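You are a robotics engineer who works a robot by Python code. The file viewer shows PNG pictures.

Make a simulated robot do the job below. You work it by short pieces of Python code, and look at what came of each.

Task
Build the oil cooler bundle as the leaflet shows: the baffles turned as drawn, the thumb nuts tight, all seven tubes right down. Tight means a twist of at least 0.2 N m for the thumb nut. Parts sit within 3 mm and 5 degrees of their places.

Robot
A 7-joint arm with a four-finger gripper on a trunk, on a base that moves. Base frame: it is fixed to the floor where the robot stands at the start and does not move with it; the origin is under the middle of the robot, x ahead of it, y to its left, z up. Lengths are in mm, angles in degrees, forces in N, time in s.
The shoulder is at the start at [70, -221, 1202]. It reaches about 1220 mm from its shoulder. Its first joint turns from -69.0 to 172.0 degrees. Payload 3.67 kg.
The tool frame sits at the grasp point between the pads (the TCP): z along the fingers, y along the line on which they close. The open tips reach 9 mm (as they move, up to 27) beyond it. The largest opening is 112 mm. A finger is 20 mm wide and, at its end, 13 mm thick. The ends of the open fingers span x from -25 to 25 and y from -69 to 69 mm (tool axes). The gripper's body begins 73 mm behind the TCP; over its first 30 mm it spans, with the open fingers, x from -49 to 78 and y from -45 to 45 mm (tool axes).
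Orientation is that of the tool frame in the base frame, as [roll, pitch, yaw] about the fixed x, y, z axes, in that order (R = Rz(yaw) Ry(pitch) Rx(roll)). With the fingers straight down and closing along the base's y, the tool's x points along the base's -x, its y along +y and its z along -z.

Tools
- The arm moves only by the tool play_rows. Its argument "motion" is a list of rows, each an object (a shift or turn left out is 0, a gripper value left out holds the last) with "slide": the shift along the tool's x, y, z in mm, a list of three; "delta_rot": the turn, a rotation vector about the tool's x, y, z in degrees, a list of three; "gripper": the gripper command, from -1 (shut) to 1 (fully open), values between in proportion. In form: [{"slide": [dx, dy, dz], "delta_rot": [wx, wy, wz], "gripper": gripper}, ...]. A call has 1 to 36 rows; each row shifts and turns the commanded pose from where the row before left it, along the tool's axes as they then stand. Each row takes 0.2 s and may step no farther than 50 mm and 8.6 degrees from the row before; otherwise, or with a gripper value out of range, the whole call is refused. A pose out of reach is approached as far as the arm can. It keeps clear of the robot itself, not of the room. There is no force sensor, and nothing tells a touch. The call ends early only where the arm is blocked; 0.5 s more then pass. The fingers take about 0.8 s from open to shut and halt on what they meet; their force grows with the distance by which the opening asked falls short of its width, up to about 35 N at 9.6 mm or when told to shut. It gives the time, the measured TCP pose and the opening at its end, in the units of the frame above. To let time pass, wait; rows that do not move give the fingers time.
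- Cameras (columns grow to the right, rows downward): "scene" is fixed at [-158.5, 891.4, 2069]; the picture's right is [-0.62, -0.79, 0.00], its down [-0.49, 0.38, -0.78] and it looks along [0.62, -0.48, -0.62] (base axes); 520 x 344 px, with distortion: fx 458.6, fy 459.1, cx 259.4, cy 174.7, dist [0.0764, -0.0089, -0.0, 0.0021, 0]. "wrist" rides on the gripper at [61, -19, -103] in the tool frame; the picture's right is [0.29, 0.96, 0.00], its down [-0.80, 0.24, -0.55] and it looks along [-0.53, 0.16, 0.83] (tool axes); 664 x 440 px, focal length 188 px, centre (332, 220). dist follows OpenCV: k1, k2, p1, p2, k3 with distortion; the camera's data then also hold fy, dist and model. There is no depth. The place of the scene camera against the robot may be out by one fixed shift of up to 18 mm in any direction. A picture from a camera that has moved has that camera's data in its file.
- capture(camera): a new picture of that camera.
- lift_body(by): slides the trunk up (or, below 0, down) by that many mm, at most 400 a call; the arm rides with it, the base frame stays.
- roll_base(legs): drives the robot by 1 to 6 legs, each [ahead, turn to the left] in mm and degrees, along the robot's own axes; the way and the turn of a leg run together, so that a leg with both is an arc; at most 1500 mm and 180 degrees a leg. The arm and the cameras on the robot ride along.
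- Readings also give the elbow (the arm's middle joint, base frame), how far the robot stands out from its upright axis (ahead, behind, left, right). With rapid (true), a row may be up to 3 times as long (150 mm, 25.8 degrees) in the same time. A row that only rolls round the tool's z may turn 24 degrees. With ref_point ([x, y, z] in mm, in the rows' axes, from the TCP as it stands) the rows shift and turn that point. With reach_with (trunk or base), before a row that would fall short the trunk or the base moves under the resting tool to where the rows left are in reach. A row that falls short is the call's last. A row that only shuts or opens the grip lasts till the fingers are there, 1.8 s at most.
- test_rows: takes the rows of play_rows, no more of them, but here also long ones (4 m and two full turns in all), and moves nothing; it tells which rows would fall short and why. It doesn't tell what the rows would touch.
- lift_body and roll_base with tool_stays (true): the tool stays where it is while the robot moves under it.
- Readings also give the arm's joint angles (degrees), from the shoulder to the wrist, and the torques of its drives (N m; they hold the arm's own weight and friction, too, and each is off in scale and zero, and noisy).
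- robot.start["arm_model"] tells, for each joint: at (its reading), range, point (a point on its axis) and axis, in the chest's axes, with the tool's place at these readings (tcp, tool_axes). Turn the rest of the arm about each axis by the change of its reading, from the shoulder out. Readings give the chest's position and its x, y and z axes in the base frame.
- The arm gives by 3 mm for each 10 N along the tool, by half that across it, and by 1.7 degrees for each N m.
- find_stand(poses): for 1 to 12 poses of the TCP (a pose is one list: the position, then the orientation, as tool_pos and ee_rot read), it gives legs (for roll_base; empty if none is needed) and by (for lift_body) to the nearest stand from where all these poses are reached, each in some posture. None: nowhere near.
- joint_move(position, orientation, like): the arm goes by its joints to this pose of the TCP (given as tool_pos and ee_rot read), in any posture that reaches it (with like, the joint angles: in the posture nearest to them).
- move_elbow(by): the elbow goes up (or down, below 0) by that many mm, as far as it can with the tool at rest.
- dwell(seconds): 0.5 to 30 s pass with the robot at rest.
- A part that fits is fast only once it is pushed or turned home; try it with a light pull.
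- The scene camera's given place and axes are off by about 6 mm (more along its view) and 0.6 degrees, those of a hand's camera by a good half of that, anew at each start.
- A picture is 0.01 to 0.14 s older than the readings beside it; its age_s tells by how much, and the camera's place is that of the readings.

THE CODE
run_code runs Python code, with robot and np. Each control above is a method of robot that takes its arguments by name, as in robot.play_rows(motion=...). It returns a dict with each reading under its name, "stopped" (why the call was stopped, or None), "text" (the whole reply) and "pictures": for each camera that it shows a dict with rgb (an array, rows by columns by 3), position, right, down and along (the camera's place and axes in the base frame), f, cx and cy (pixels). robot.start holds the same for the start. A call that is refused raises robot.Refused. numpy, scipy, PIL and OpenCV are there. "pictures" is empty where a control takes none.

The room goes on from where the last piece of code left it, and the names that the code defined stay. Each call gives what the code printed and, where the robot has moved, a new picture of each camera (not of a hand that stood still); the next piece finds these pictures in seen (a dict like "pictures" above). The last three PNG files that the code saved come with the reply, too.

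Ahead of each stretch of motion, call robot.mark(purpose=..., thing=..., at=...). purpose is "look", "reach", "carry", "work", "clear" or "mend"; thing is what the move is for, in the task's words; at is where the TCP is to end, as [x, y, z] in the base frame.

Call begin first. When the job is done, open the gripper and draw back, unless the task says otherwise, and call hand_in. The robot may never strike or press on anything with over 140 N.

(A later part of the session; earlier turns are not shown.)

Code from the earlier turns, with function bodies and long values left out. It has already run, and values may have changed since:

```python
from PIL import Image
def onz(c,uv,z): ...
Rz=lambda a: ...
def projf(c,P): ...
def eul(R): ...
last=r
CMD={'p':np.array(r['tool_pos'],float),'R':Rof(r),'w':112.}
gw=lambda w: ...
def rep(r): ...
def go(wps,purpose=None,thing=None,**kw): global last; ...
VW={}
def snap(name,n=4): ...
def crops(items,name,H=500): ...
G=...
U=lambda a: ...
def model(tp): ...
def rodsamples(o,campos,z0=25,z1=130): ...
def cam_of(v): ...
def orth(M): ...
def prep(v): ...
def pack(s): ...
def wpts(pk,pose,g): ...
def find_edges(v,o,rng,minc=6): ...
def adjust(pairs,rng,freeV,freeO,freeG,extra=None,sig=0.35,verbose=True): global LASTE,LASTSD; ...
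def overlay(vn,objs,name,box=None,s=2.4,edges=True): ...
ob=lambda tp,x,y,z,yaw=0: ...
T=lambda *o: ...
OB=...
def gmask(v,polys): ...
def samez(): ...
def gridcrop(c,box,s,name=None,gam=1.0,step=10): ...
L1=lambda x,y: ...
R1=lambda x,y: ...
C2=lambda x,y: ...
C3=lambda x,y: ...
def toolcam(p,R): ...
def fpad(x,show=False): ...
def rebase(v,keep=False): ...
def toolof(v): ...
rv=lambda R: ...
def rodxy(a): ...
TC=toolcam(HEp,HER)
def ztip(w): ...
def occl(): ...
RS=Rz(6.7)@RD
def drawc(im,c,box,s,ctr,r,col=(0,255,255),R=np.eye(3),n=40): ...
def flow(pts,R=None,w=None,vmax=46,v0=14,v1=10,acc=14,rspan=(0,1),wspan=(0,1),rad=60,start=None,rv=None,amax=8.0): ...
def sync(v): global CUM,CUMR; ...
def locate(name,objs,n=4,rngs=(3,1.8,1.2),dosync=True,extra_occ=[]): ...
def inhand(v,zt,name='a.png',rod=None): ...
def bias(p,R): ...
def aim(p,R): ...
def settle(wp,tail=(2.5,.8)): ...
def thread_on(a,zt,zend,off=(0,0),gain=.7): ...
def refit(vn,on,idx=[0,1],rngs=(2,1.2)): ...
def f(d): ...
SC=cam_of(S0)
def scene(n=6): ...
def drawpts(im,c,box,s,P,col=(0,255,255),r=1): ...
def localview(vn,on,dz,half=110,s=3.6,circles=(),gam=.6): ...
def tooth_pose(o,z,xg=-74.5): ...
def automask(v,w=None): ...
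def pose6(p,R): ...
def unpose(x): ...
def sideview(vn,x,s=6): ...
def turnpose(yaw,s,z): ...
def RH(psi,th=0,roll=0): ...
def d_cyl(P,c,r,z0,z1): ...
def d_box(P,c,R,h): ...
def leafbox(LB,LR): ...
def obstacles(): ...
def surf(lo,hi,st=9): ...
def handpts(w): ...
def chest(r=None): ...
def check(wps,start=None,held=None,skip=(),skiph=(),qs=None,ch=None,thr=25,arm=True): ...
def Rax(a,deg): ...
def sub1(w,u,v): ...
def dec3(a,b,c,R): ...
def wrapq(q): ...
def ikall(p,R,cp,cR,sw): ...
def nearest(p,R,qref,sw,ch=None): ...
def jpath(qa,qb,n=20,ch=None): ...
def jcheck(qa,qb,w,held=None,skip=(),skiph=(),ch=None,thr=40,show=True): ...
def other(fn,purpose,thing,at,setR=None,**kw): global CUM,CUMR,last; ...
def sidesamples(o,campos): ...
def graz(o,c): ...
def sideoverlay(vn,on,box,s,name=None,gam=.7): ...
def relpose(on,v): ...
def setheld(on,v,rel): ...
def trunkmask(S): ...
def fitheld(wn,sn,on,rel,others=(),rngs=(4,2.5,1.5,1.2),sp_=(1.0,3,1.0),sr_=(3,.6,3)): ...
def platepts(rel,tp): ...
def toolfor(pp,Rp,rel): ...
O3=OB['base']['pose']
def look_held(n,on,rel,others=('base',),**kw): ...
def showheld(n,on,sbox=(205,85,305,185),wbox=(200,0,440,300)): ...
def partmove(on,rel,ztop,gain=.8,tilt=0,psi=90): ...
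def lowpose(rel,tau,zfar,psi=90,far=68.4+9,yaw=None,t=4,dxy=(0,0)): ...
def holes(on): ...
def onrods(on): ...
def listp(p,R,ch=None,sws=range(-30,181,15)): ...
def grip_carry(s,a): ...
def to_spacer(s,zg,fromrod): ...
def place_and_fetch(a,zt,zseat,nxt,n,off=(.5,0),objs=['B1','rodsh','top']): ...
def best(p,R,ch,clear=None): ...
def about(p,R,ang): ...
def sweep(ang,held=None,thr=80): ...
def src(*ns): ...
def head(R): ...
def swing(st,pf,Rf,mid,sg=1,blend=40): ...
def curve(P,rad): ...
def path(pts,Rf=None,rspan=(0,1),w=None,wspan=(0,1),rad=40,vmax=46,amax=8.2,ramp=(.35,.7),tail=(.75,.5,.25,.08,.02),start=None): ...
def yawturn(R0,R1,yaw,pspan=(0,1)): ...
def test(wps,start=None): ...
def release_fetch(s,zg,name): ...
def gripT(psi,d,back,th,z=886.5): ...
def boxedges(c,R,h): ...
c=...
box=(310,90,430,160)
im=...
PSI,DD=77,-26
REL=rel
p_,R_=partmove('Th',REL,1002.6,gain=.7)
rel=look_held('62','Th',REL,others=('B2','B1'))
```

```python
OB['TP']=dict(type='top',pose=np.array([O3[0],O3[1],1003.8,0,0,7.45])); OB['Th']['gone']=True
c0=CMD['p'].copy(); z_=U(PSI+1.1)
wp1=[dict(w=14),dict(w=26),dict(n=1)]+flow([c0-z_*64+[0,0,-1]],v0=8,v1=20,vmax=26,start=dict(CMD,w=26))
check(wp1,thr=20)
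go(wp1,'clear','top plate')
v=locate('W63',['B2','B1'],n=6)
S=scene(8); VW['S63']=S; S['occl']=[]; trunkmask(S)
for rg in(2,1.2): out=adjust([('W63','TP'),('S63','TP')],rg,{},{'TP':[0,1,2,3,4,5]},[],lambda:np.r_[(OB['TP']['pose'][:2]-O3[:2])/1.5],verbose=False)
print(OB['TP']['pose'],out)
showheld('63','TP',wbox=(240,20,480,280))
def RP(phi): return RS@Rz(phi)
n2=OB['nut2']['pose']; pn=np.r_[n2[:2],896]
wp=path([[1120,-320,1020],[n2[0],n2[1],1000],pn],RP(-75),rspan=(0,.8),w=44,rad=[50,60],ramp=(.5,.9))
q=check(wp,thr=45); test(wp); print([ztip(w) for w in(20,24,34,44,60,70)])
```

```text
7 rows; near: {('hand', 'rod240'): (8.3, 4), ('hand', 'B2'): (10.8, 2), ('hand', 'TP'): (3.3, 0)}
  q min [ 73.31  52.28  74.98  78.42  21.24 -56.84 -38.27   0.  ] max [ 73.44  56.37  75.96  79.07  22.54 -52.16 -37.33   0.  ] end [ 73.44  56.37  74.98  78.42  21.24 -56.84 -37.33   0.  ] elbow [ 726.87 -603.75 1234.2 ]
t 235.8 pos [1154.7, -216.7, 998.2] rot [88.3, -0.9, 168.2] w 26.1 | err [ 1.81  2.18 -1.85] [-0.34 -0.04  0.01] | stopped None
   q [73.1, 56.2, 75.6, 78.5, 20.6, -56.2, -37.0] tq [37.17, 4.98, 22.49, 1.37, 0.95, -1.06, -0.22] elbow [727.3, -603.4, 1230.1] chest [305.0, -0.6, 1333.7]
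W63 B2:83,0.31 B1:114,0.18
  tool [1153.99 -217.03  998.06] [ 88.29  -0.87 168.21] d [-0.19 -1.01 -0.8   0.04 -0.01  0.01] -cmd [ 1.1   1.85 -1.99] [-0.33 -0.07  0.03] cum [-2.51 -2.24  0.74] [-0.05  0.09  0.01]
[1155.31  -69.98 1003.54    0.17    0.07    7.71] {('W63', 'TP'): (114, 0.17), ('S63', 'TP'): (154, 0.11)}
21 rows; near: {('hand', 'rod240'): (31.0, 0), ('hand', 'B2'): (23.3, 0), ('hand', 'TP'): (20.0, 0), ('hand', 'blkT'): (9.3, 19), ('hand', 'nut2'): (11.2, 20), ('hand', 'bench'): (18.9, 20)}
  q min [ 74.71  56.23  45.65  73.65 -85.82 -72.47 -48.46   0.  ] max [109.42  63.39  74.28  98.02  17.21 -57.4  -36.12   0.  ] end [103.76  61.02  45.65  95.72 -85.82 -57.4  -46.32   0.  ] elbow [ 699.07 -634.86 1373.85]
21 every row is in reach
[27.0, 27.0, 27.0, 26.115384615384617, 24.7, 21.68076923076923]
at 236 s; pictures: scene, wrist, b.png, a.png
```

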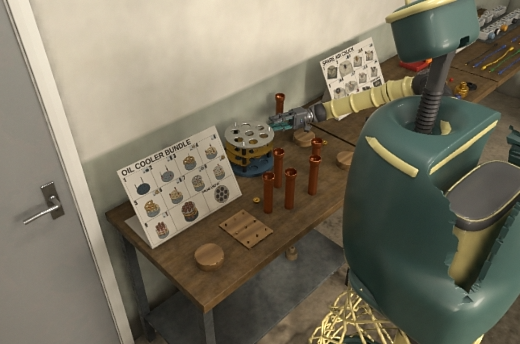

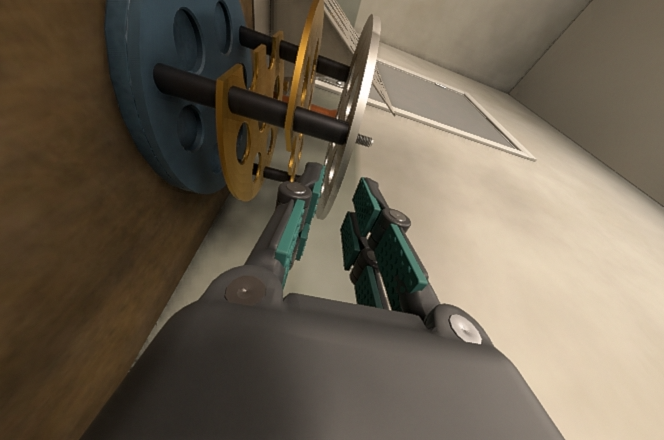

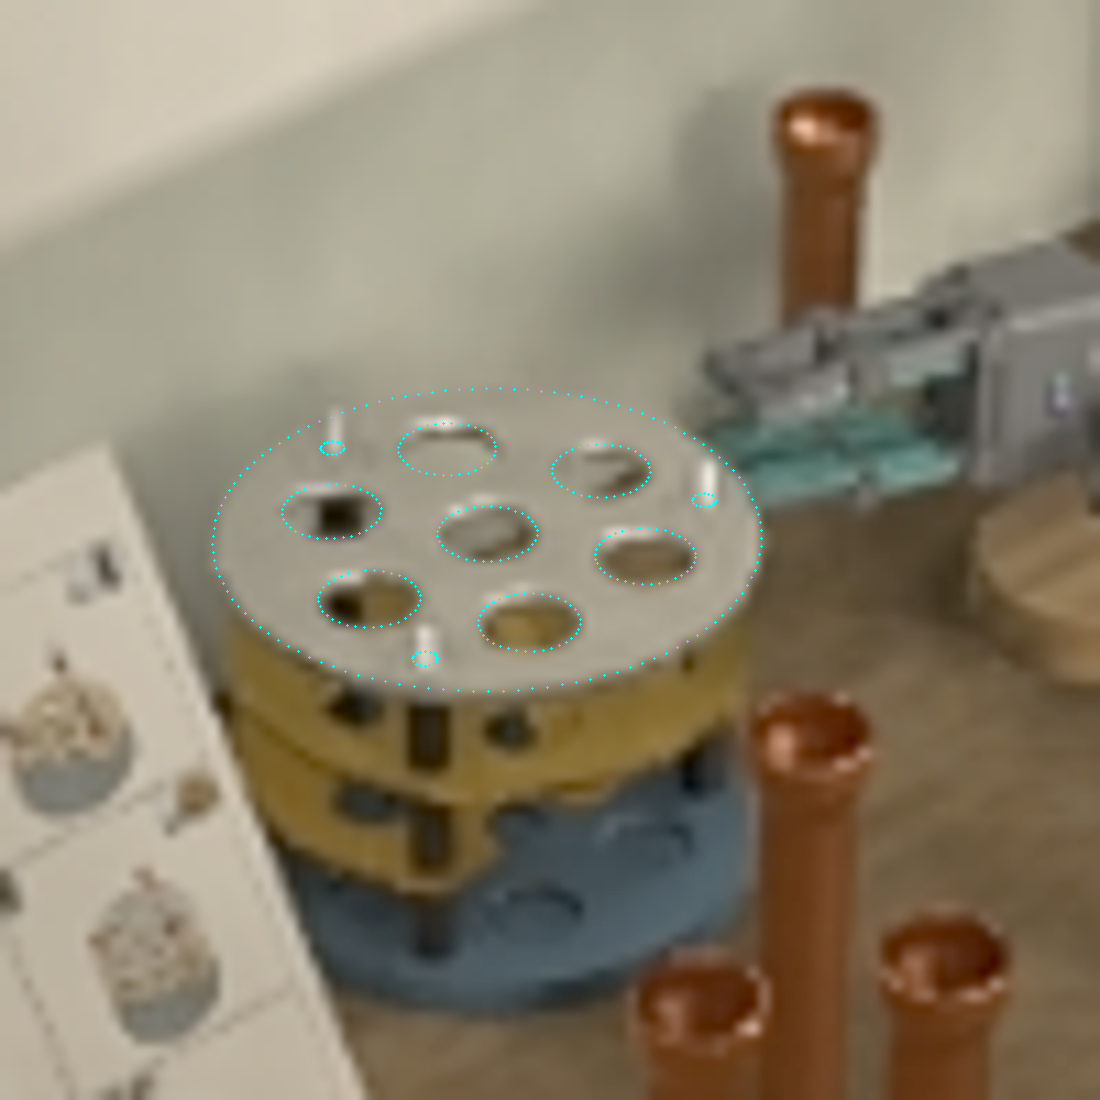

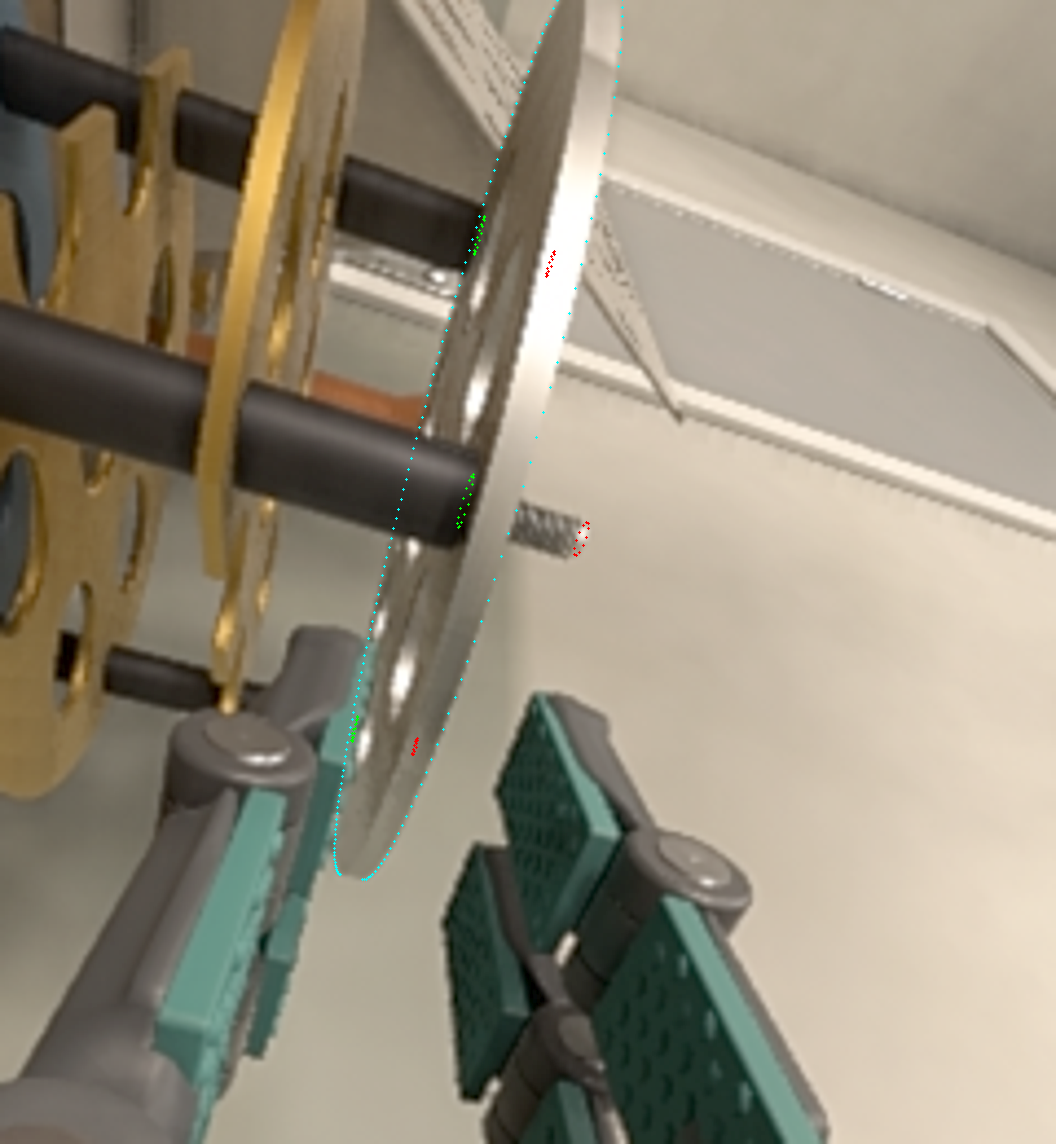

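```python
wp=path([[1120,-320,1015],[n2[0],n2[1],990],pn],RP(-35),rspan=(0,.8),w=42,rad=[50,55],ramp=(.5,.9))
q=check(wp,thr=25)
go(wp,'reach','thumb nut')
v=locate('W64',['TP','B2','B1','nut2'],n=6); refit('W64','nut2')
print(model('nut'))
box=(280,120,400,240); im=gridcrop(v,box,8,gam=.7); c=cam_of(v)
drawc(im,c,box,8,OB['nut2']['pose'][:3],13.07); drawc(im,c,box,8,OB['nut2']['pose'][:3],4); Image.fromarray(im).save('a.png'); print(OB['nut2']['pose'][:2]-CMD['p'][:2])
```

```text
18 rows; near: {('hand', 'B2'): (23.9, 0), ('hand', 'TP'): (20.5, 0), ('hand', 'nut2'): (10.4, 17), ('hand', 'bench'): (18.7, 17)}
  q min [ 75.33  56.19  32.98  78.05 -79.6  -59.8  -35.55   0.  ] max [117.63  61.24  73.74  97.87  16.81 -50.74  -7.36   0.  ] end [111.35  56.19  33.02  95.72 -79.6  -50.74  -7.36   0.  ] elbow [ 720.38 -611.89 1416.16]
t 240.0 pos [1049.5, -429.6, 895.4] rot [179.8, 0.0, -138.4] w 42.2 | err [-1.5  0.  -0.6] [ 0.15  0.13 -0.1 ] | stopped None
   q [111.5, 56.2, 32.8, 95.9, -79.5, -50.7, -7.2] tq [36.65, -8.34, 20.47, -4.41, -0.06, 0.15, -0.41] elbow [720.3, -611.5, 1417.5] chest [306.1, -1.0, 1335.0]
Traceback (most recent call last):
  File "code115", line 4, in <module>
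    v=locate('W64',['TP','B2','B1','nut2'],n=6); refit('W64','nut2')
  File "code23", line 8, in locate
    for rg in rngs: out=adjust([(name,o) for o in objs],rg,{name:(.7,.15)},{},[],verbose=False)
                        ~~~~~~^^^^^^^^^^^^^^^^^^^^^^^^^^^^^^^^^^^^^^^^^^^^^^^^^^^^^^^^^^^^^^^^^
ValueError: need at least one array to concatenate
at 240 s; pictures: scene, wrist
```

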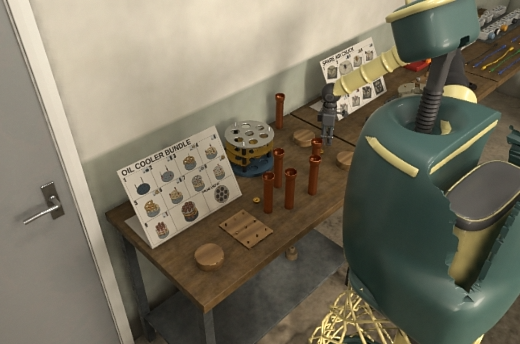

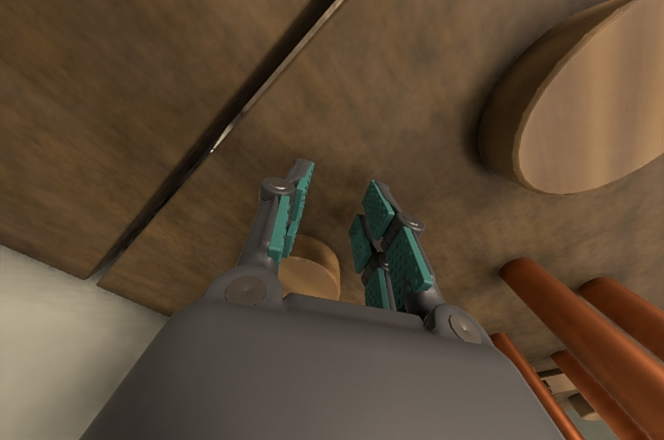

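```python
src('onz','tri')
u56=np.array([200+657/4.4-.5,268/4.4-.5]); u57=np.array([200+653/4.4-.5,80/4.4-.5])
print(onz(cam_of(VW['W56']),u56,863.5),onz(cam_of(VW['W57']),u57,863.5))
v=VW['W64']; S=scene(10); VW['S64']=S
box=(290,110,370,180); ims=[gridcrop(VW[k],box,7,gam=.7) for k in('S56','S58','S63','S64')]
for im in ims: drawc(im,SC,box,7,OB['nut2']['pose'][:3],13,n=12)
Image.fromarray(np.vstack([np.hstack(ims[:2]),np.hstack(ims[2:])])).save('a.png')
box=(230,120,450,320); im=gridcrop(v,box,5,gam=.6); drawc(im,cam_of(v),box,5,OB['nut2']['pose'][:3],13); Image.fromarray(im).save('b.png')
```

```text
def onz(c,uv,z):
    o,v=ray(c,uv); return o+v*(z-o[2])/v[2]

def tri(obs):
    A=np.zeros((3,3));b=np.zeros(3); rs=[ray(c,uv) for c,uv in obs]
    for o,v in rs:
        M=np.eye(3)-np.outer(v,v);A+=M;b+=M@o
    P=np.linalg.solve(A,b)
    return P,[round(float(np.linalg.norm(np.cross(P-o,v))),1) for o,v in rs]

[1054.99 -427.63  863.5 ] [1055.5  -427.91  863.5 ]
at 240 s; pictures: a.png, b.png
```

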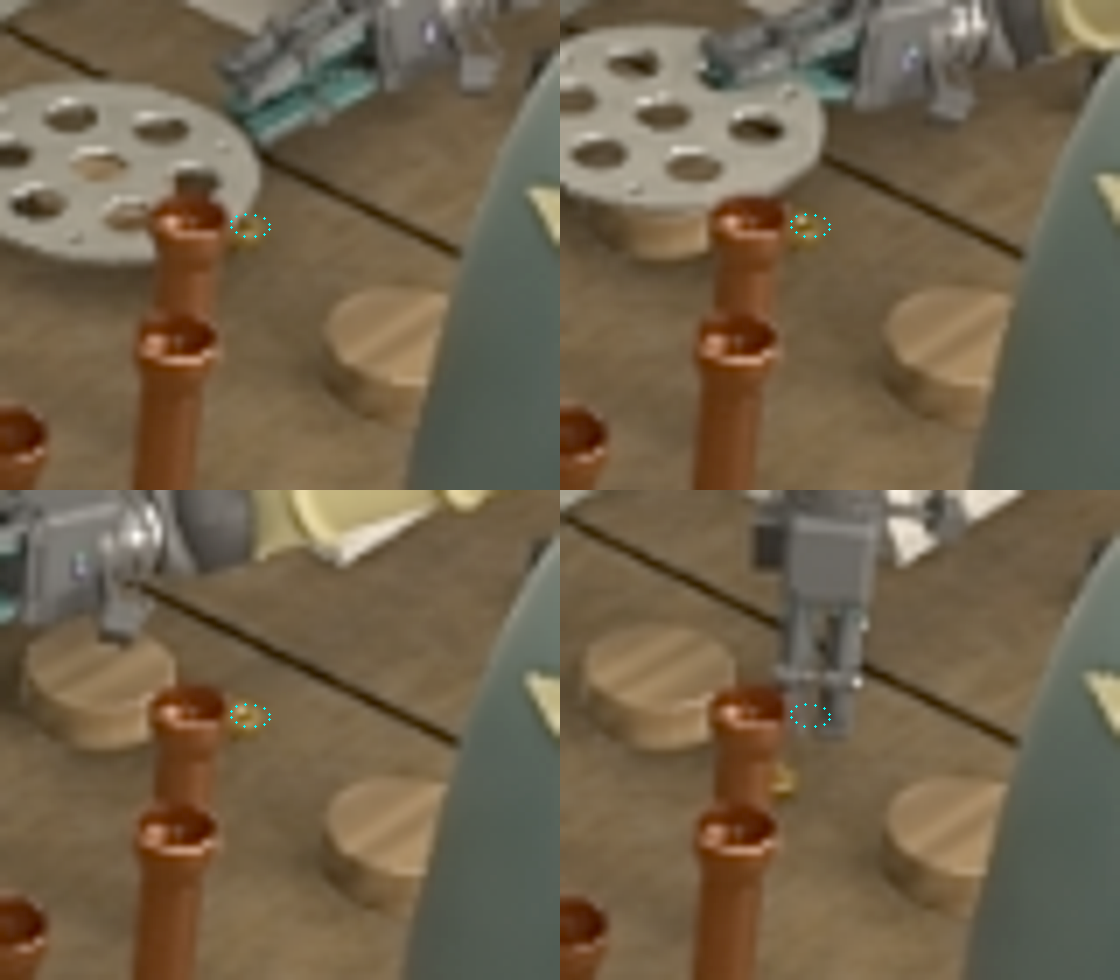

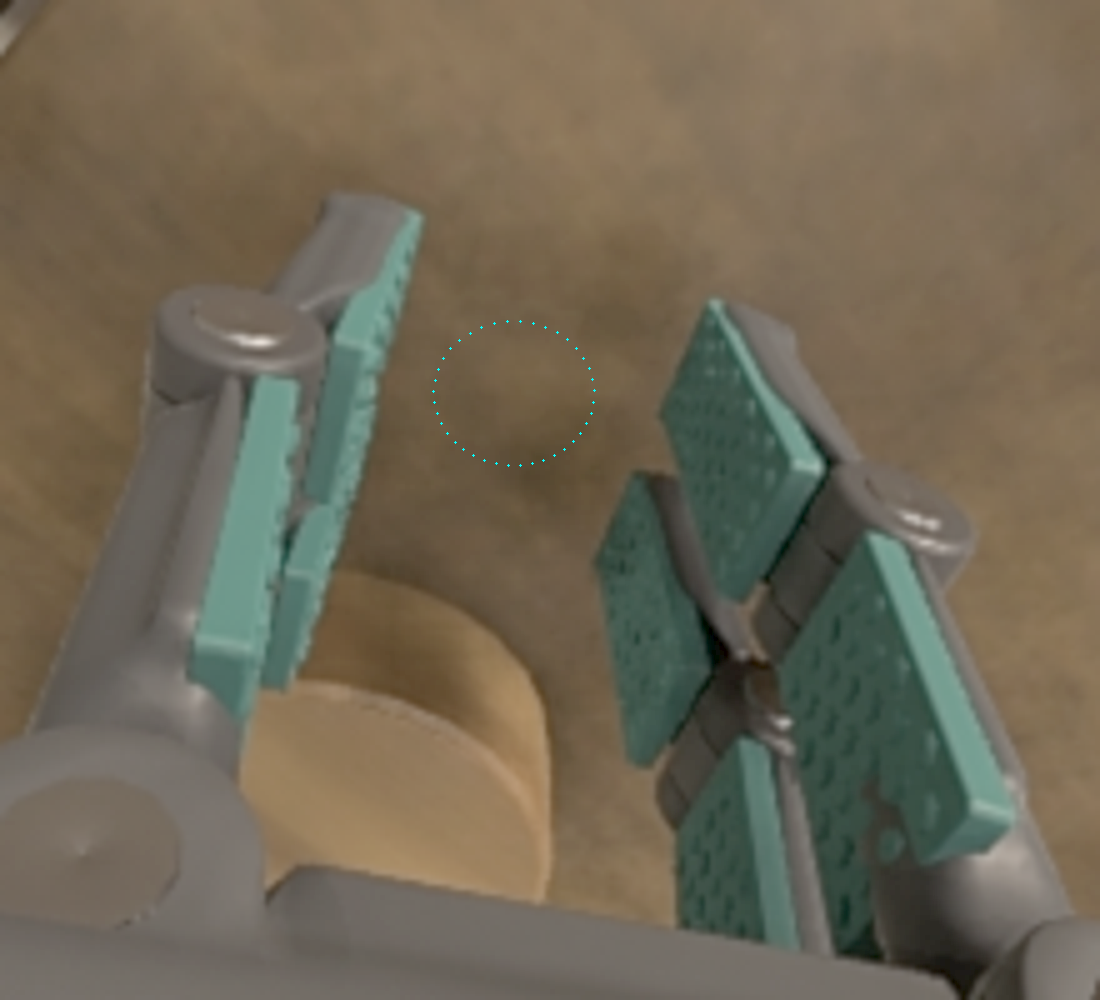

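```python
box=(312,140,336,162); im=gridcrop(VW['S64'],box,20,gam=.7); im0=gridcrop(VW['S63'],(316,131,340,153),20,gam=.7)
Image.fromarray(np.hstack([im,im0])).save('a.png')
print(onz(SC,np.array([321.3,151.0]),860), projf(SC,np.array([[1055.3,-427.8,860]])))
P=onz(SC,np.array([321.3,151.0]),863.5)
box=(330,170,450,290); im=gridcrop(v,box,8,gam=.5); drawc(im,cam_of(v),box,8,P,13); Image.fromarray(im).save('b.png')
print(last['text'])
```

```text
[1012.59 -367.95  860.  ] [[324.26 142.08]]
time_s: 240.0
tool_pos: [1049.5, -429.6, 895.4]
ee_rot: [179.8, 0.0, -138.4]
width: 42.2
joint angles: [111.5, 56.2, 32.8, 95.9, -79.5, -50.7, -7.2]
joint torques: [36.65, -8.34, 20.47, -4.41, -0.06, 0.15, -0.41]
elbow: [720.3, -611.5, 1417.5]
joints allow a turn about the tool's z of: [280.0, -160.0]
trunk travel left (down, up): [-781.0, 59.0]
robot x, y, heading: [305.0, 1.1, 4.5]
stands out: [777.0, 280.0, 300.0, 739.0]
chest position: [306.1, -1.0, 1335.0]
chest axes: [[0.9969, 0.0789, -0.0002], [-0.0789, 0.9969, 0.0009], [0.0002, -0.0009, 1.0]]
at 240 s; pictures: a.png, b.png
```

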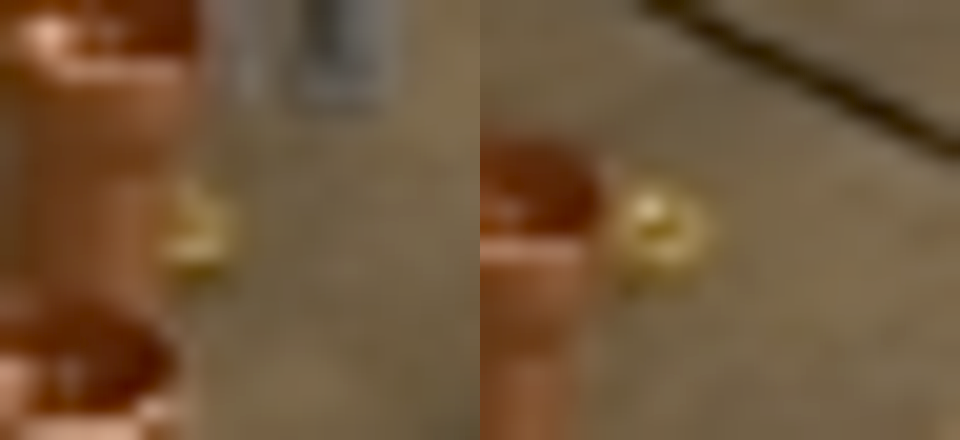

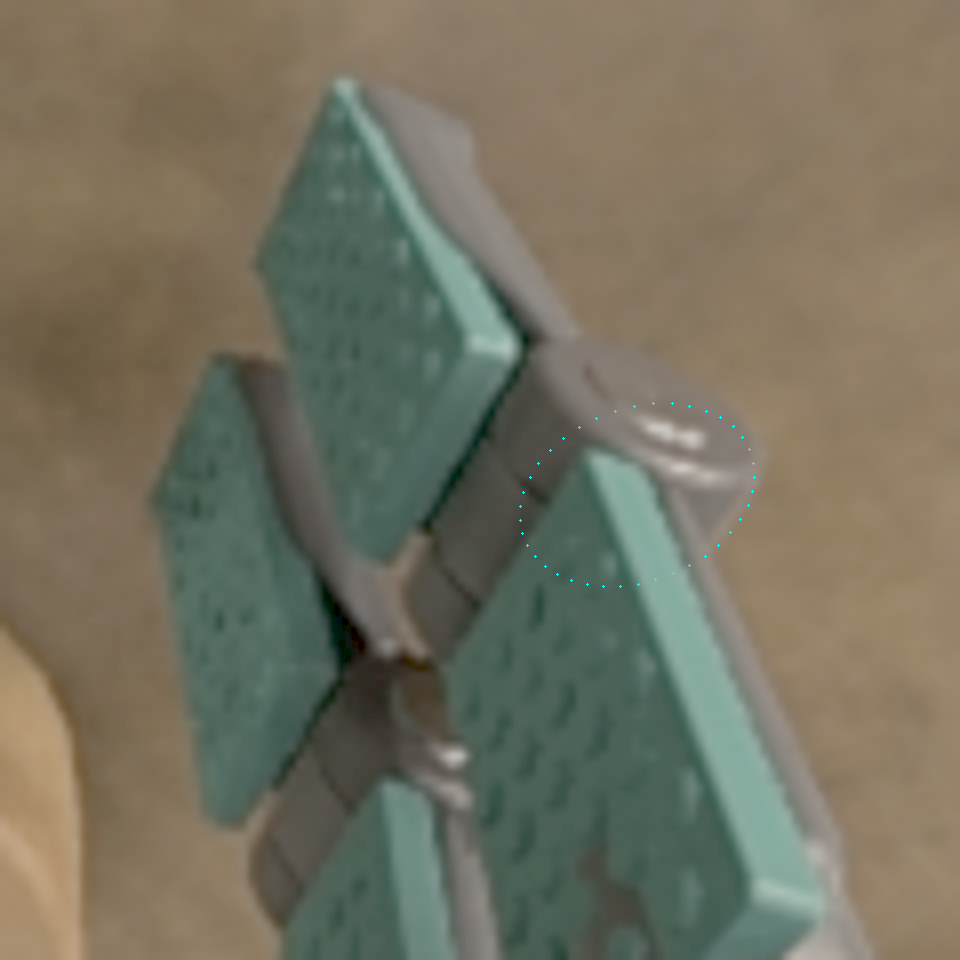

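```python
OB['nut2']['pose'][:2]=[1014,-364]
c0=CMD['p'].copy()
wp=path([c0+[-4,7,24],[1014,-364,916]],rad=14,vmax=26,tail=(.6,.25,.05))
check(wp,thr=30)
go(wp,'mend','thumb nut')
v=snap('W65',8); rebase(v); automask(v); v['occl']=occl()
box=(290,130,390,230); im=gridcrop(v,box,10,gam=.7); c=cam_of(v)
drawc(im,c,box,10,OB['nut2']['pose'][:3],13.07); Image.fromarray(im).save('a.png')
```

```text
7 rows; near: {('hand', 'bench'): (22.5, 0), ('hand', 'blkT'): (21.2, 2), ('hand', 'nut2'): (26.7, 4)}
  q min [112.23  54.68  31.83  96.5  -84.   -52.05  -6.9    0.  ] max [114.72  56.65  32.72 104.92 -79.72 -50.67   3.6    0.  ] end [114.72  54.68  31.83 104.92 -84.   -50.67   3.6    0.  ] elbow [ 725.26 -604.08 1438.74]
t 241.8 pos [1013.6, -363.3, 917.3] rot [179.9, 0.1, -138.4] w 42.2 | err [-0.4  0.7  1.3] [ 0.14 -0.01 -0.1 ] | stopped None
   q [115.3, 54.7, 31.6, 105.2, -83.6, -50.9, 3.6] tq [35.3, -8.62, 19.68, -4.29, 0.22, 0.1, -0.15] elbow [724.0, -603.3, 1437.0] chest [307.2, -0.5, 1330.7]
at 242 s; pictures: scene, wrist, a.png
```

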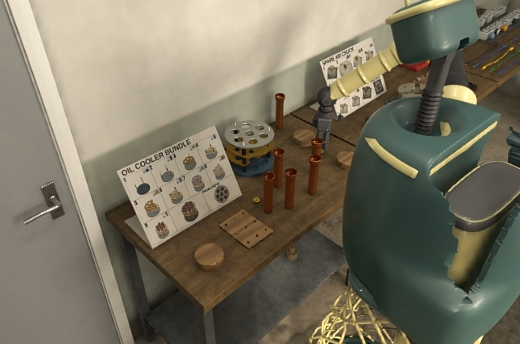

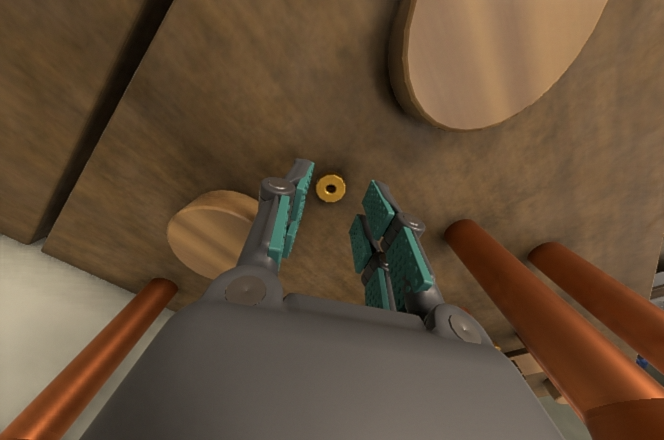

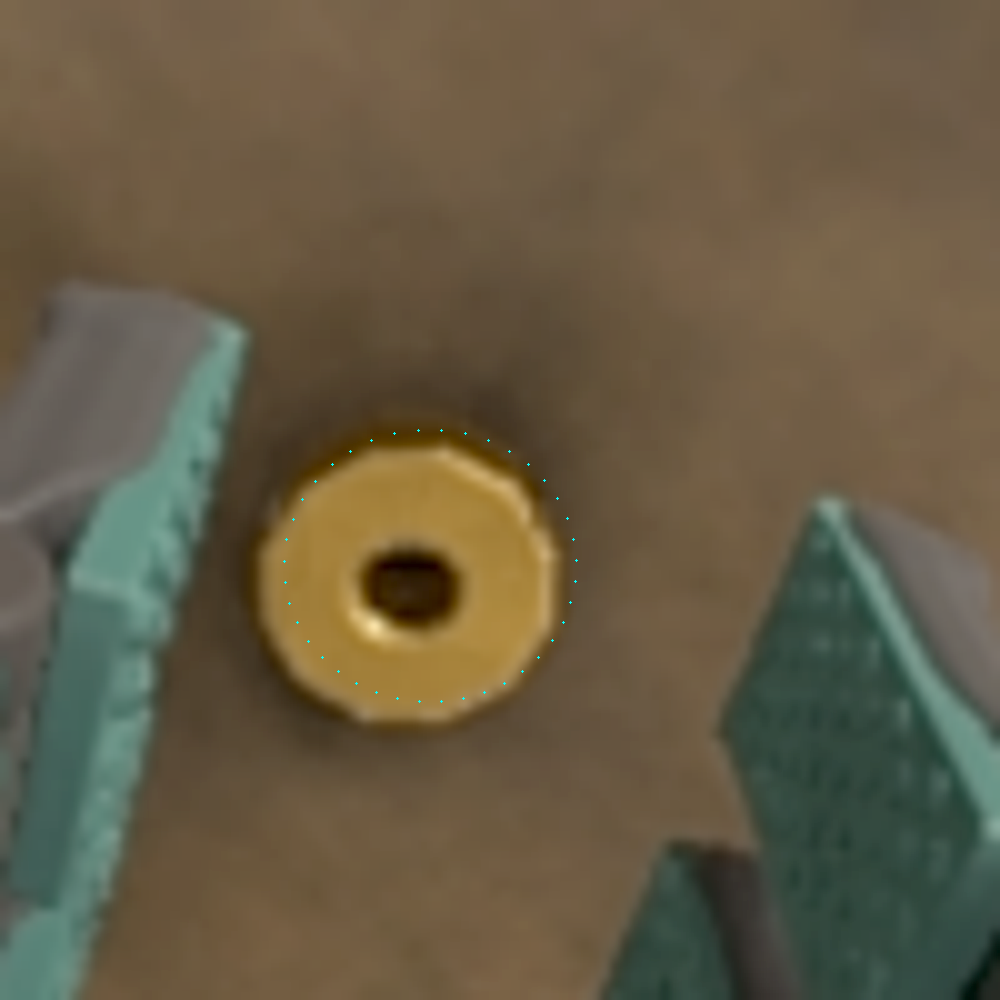

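```python
G['nut']=13.3
refit('W65','nut2',rngs=(3,2,1.2)); print(OB['nut2']['pose'][:2]-toolof(VW['W65'])[0][:2], toolof(VW['W65'])[0]-CMD['p'])
ims=[]
for k,box in(('W56',(320,25,370,90)),('W57',(305,0,365,65))):
    vv=VW[k]; c=cam_of(vv); im=gridcrop(vv,box,12,gam=.7)
    for z,r_,col in((850.5,8,(255,0,0)),(854.5,13.5,(0,255,0)),(863.5,13.5,(0,255,255)),(863.5,4,(0,255,255))): drawc(im,c,box,12,[1055.3,-427.8,z],r_,col)
    ims.append(im)
Image.fromarray(np.hstack(ims)).save('a.png')
```

```text
refit nut2 [1016.54 -363.63  863.5     0.      0.      0.  ] [2.54 0.37 0.   0.   0.   0.  ] {('W65', 'nut2'): (14, 0.13)}
[ 2.51 -0.37] [0.04 0.74 0.43]
at 242 s; pictures: a.png
```

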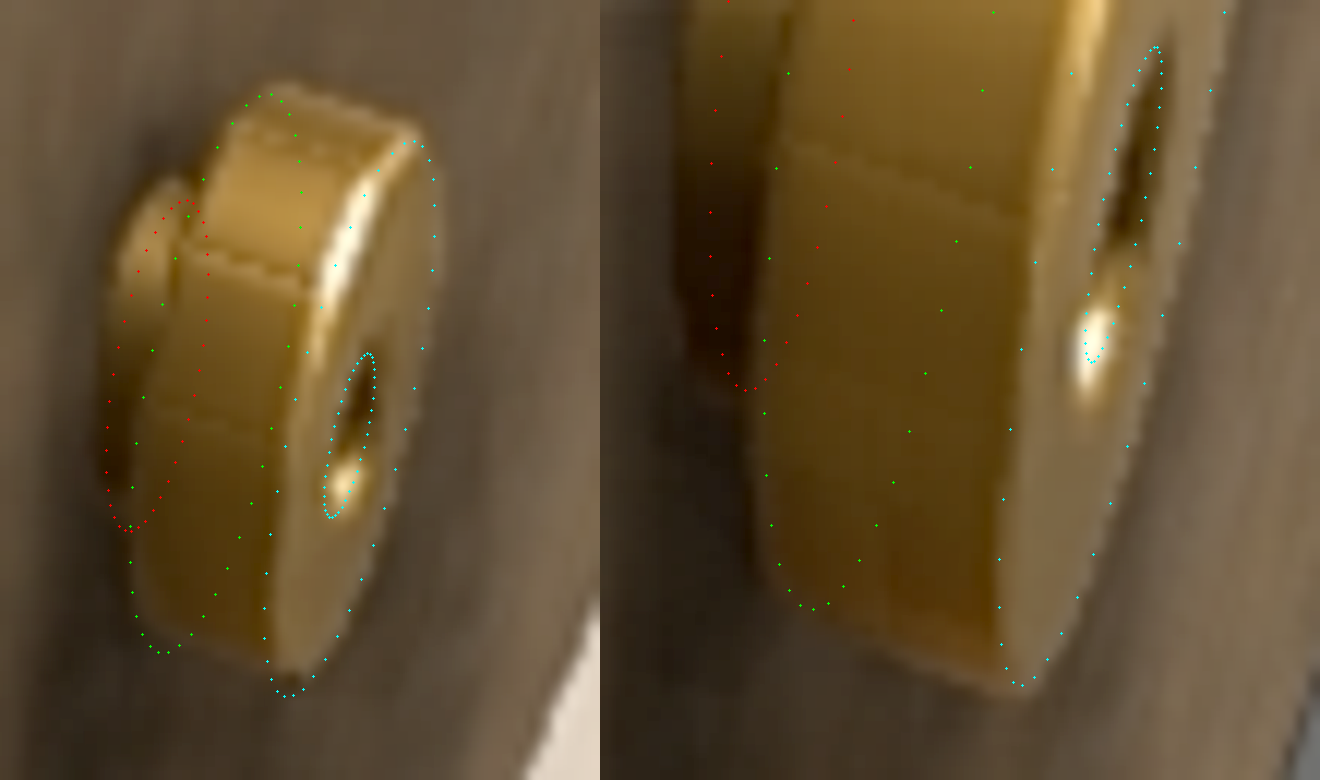

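```python
sync(VW['W65']); n2=OB['nut2']['pose']
def nutlook(name,on,show=True):
    v=snap(name,8); rebase(v); automask(v); v['occl']=occl(); sync(v); b=OB[on]['pose'].copy(); refit(name,on,rngs=(3,2,1.2))
    p,R=toolof(v); a=R.T@(OB[on]['pose'][:3]-p); print('  nut in tool',a,'tool',p)
    if show:
        box=(295,150,385,240); im=gridcrop(v,box,10,gam=.7); c=cam_of(v); drawc(im,c,box,10,OB[on]['pose'][:3],13.3); drawc(im,c,box,10,OB[on]['pose'][:3],4); Image.fromarray(im).save('a.png')
    return a
go(path([[n2[0],n2[1],899],[n2[0],n2[1],881.5]],RP(-35),rad=8,vmax=12,ramp=(.5,),tail=(.7,.35,.12,.02)),'reach','thumb nut')
a=nutlook('W66','nut2')
```

```text
t 243.3 pos [1015.2, -365.4, 881.4] rot [179.9, 0.1, -138.4] w 42.2 | err [-1.34 -1.77 -0.1 ] [ 0.14 -0.01 -0.1 ] | stopped None
   q [112.0, 53.0, 31.0, 103.2, -84.2, -47.6, 3.8] tq [36.35, -7.68, 19.12, -3.03, -0.04, 0.09, -0.26] elbow [740.2, -592.1, 1423.3] chest [307.1, -0.7, 1330.7]
refit nut2 [1015.13 -364.72  863.5     0.      0.      0.  ] [-1.41 -1.08  0.    0.    0.    0.  ] {('W66', 'nut2'): (14, 0.13)}
  nut in tool [-0.56  0.44 18.22] tool [1015.03 -365.44  881.72]
at 243 s; pictures: scene, wrist, a.png
```

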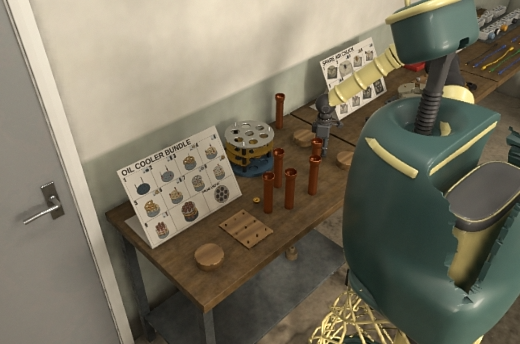

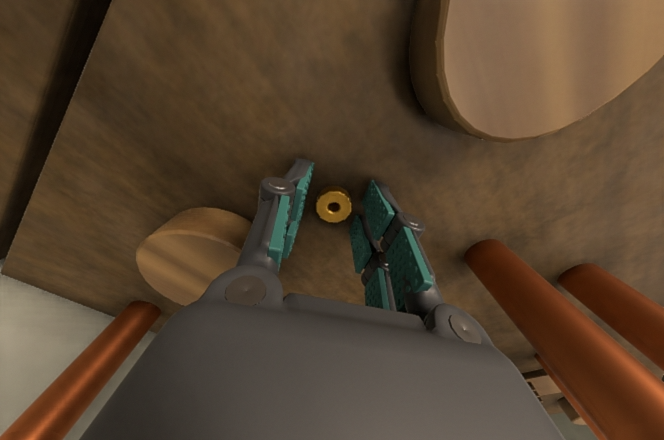

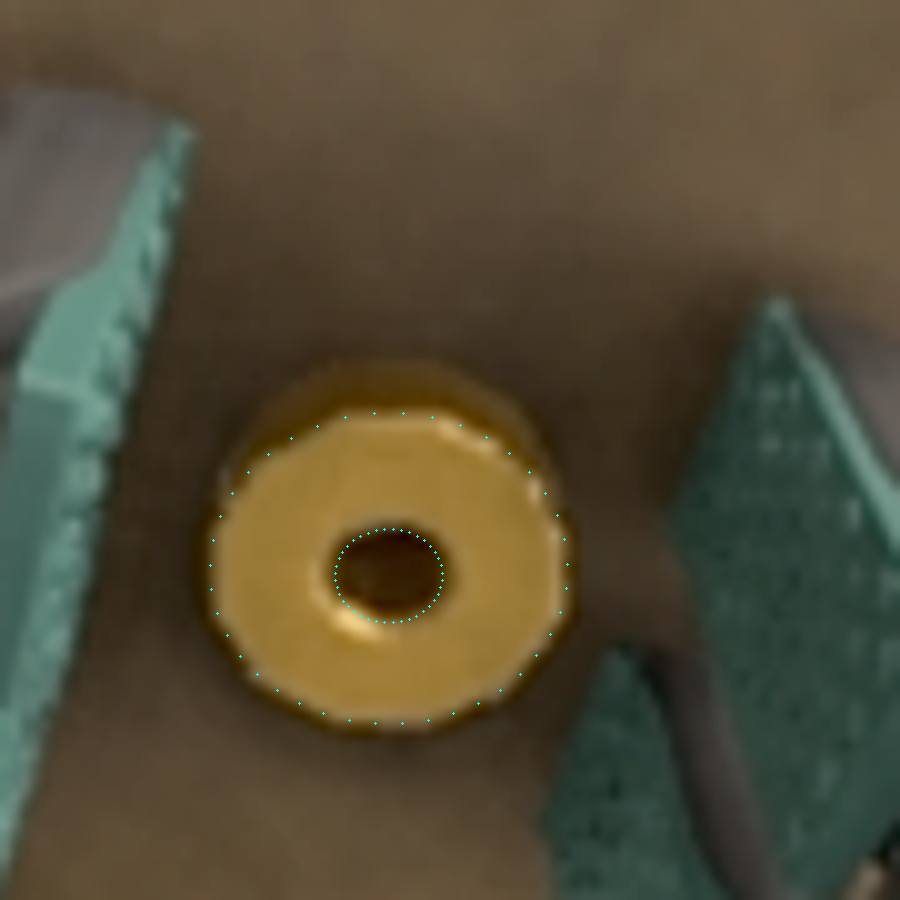

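```python
go([dict(w=31),dict(w=25),dict(w=10,n=2),dict(n=1)],'reach','thumb nut')
assert 20<last['width']<28
OB['nut2']['gone']=True
NP=np.array([[13.3*np.cos(t),13.3*np.sin(t),z] for t in np.arange(0,6.28,.5) for z in(18,32)])
rr=rodxy(240); c0=CMD['p'].copy()
wp=path([[c0[0]+6,c0[1]+10,1075],[rr[0],rr[1],1085],[rr[0],rr[1],1064]],yawturn(CMD['R'],RP(-190),155),rspan=(.05,.88),rad=[110,20],ramp=(.2,.5,.8),tail=(.7,.45,.22,.08,.02))
check(wp,held=NP,thr=30); test(wp)
go(wp,'carry','thumb nut')
v=locate('W67',['TP'],n=8); print(rr-CMD['p'][:2])
def nutshow(v,rod,zt=18.2,name='a.png',box=(295,160,385,250)):
    im=gridcrop(v,box,10,gam=.7); drawc(im,TC,box,10,[0,0,zt],13.3); drawc(im,TC,box,10,[0,0,zt],4)
    for z in(1003.5,1020): drawc(im,cam_of(v),box,10,[*rod,z],3.4,(255,0,0),n=16)
    if name: Image.fromarray(im).save(name)
    return im
nutshow(v,rr);
```

```text
t 245.0 pos [1015.4, -365.7, 881.1] rot [-179.9, 0.2, -138.4] w 25.4 | err [ 0.37 -0.26 -0.62] [-0.04 -0.3  -0.04] | stopped None
   q [111.0, 53.5, 32.1, 103.1, -85.5, -47.8, 4.4] tq [35.75, -8.2, 17.27, -3.31, -0.08, -0.1, -0.28] elbow [736.7, -597.3, 1422.3] chest [304.6, -1.0, 1335.3]
26 rows; near: {('hand', 'bench'): (8.1, 0), ('held', 'bench'): (3.2, 0), ('held', 'rod240'): (15.8, 25), ('hand', 'rod240'): (17.5, 25), ('held', 'TP'): (28.5, 25)}
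  q min [ 111.13   37.76   32.3    94.07  -84.51  -67.61 -145.3     0.  ] max [122.68  57.52  53.42 107.32 -73.12 -48.78   3.58   0.  ] end [ 111.13   37.76   53.11   94.07  -73.71  -66.27 -144.74    0.  ] elbow [ 821.75 -478.2  1469.25]
26 every row is in reach
t 250.7 pos [1123.4, -149.6, 1065.4] rot [-179.9, -0.4, 17.2] w 25.4 | err [0.78 1.   1.4 ] [ 0.21 -0.35  0.5 ] | stopped None
   q [111.8, 37.7, 52.5, 94.6, -73.5, -65.7, -144.9] tq [45.25, -5.08, 22.58, -6.95, 0.0, 0.22, -0.23] elbow [822.2, -476.5, 1471.1] chest [306.0, -0.7, 1332.9]
W67 TP:146,0.26
  tool [1122.83 -149.07 1065.01] [-179.93   -0.38   17.16] d [-0.66  0.96 -0.13  0.01  0.01  0.05] -cmd [0.21 1.53 1.01] [ 0.17 -0.35  0.46] cum [-3.78 -1.79  2.4 ] [ 0.3  -0.15  0.36]
[-0.21 -1.53]
at 251 s; pictures: scene, wrist, a.png
```

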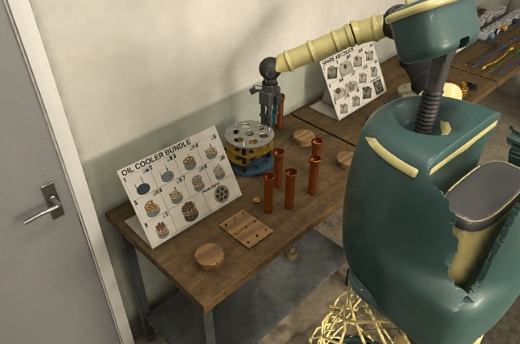

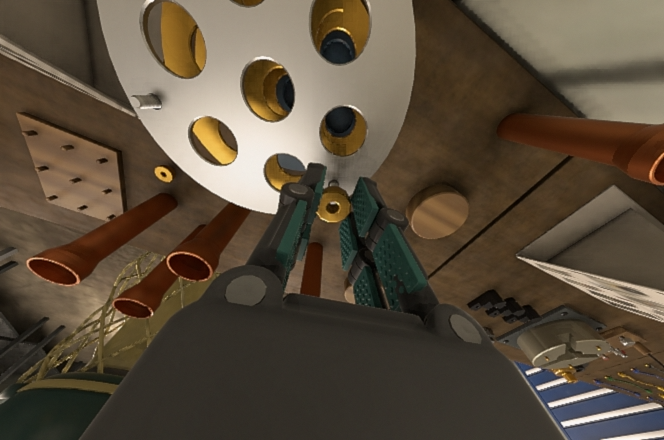

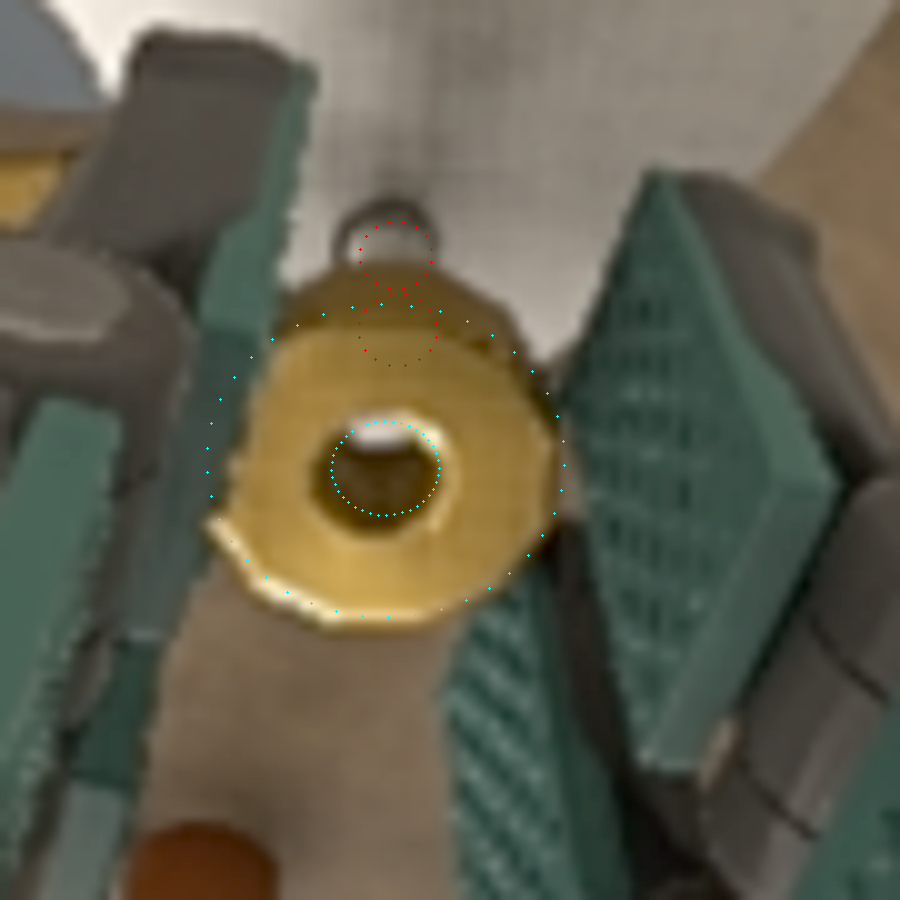

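```python
def hole(a): P=OB['TP']['pose']; return P[:2]+G['Rrod']*U(P[5]+a)[:2]
rr=hole(240); c0=CMD['p'].copy(); q_=c0[:2]+(rr+[.7,0]-c0[:2])*.8
PHI=-190
go([dict(p=[*q_,1059],R=RP(PHI),n=2),dict(p=[*q_,1049.5],v=2.5),dict(n=1)],'carry','thumb nut')
cz=CMD['p'][2]
v=locate('W68',['TP'],n=8,dosync=False); print(); print(rr-toolof(v)[0][:2])
nutshow(v,rr);
```

```text
t 252.2 pos [1124.0, -151.3, 1047.1] rot [179.9, -0.1, 16.6] w 25.4 | err [ 0.81 -1.63 -2.4 ] [-0.07 -0.12 -0.1 ] | stopped None
   q [111.0, 37.2, 51.8, 94.2, -73.8, -64.8, -144.3] tq [43.6, -4.8, 22.15, -7.03, 0.11, -0.46, -0.27] elbow [826.8, -475.5, 1465.1] chest [306.2, -0.4, 1332.9]
W68 TP:126,0.21
  tool [1122.86 -149.96 1048.87] [179.88  -0.07  16.68] d [-0.37  0.78  1.29  0.01 -0.    0.05] -cmd [-0.33 -0.29 -0.63] [-0.09 -0.1  -0.02] 
[-0.28  0.14]
at 252 s; pictures: scene, wrist, a.png
```

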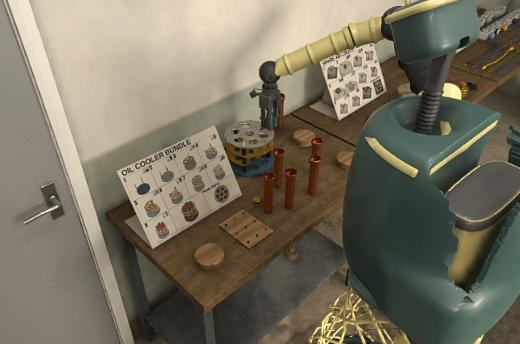

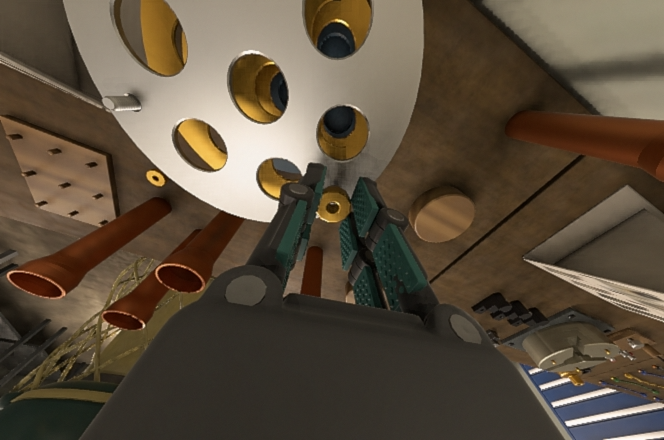

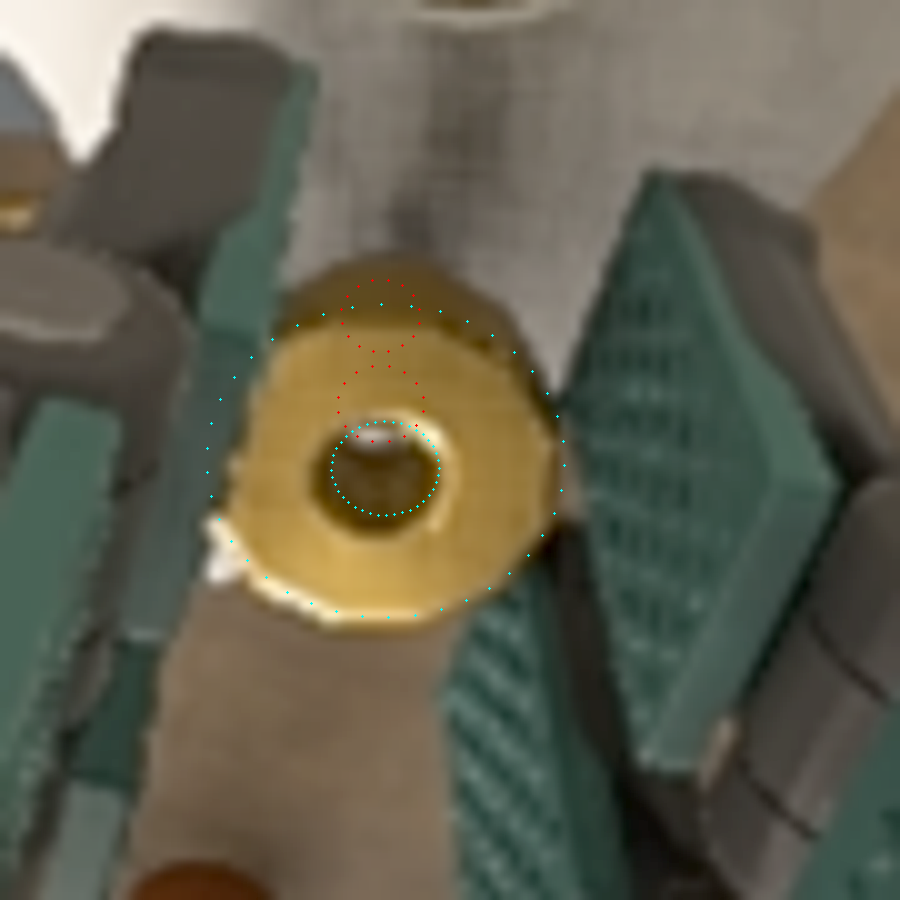

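```python
def tq(): return np.array(last['joint torques'])
def turn(deg,dz,purpose='work',first=12,lastrow=8,w=None,xy=None):
    """pure roll rows about the tool's z; dz is spread over them"""
    global last,PHI
    sg=np.sign(deg); D=abs(deg); n=max(0,int(np.ceil((D-first-lastrow)/23.5))); st=np.r_[first,np.full(n,(D-first-lastrow)/max(n,1)),lastrow] if D>first+lastrow else np.array([D/2,D/2])
    rows=[{'slide':[0,0,float(-dz*s/D)],'delta_rot':[0,0,float(sg*s)],'gripper':gw(CMD['w'])} for s in st]
    return rows
rows=turn(300,-1.0)
try: print(robot.test_rows(motion=rows)['text']); 
except Exception as e: print(e)
print(last["joints allow a turn about the tool's z of"])
```

```text
every row is in reach
[360.0, -30.0]
at 252 s; pictures: scene, wrist
```

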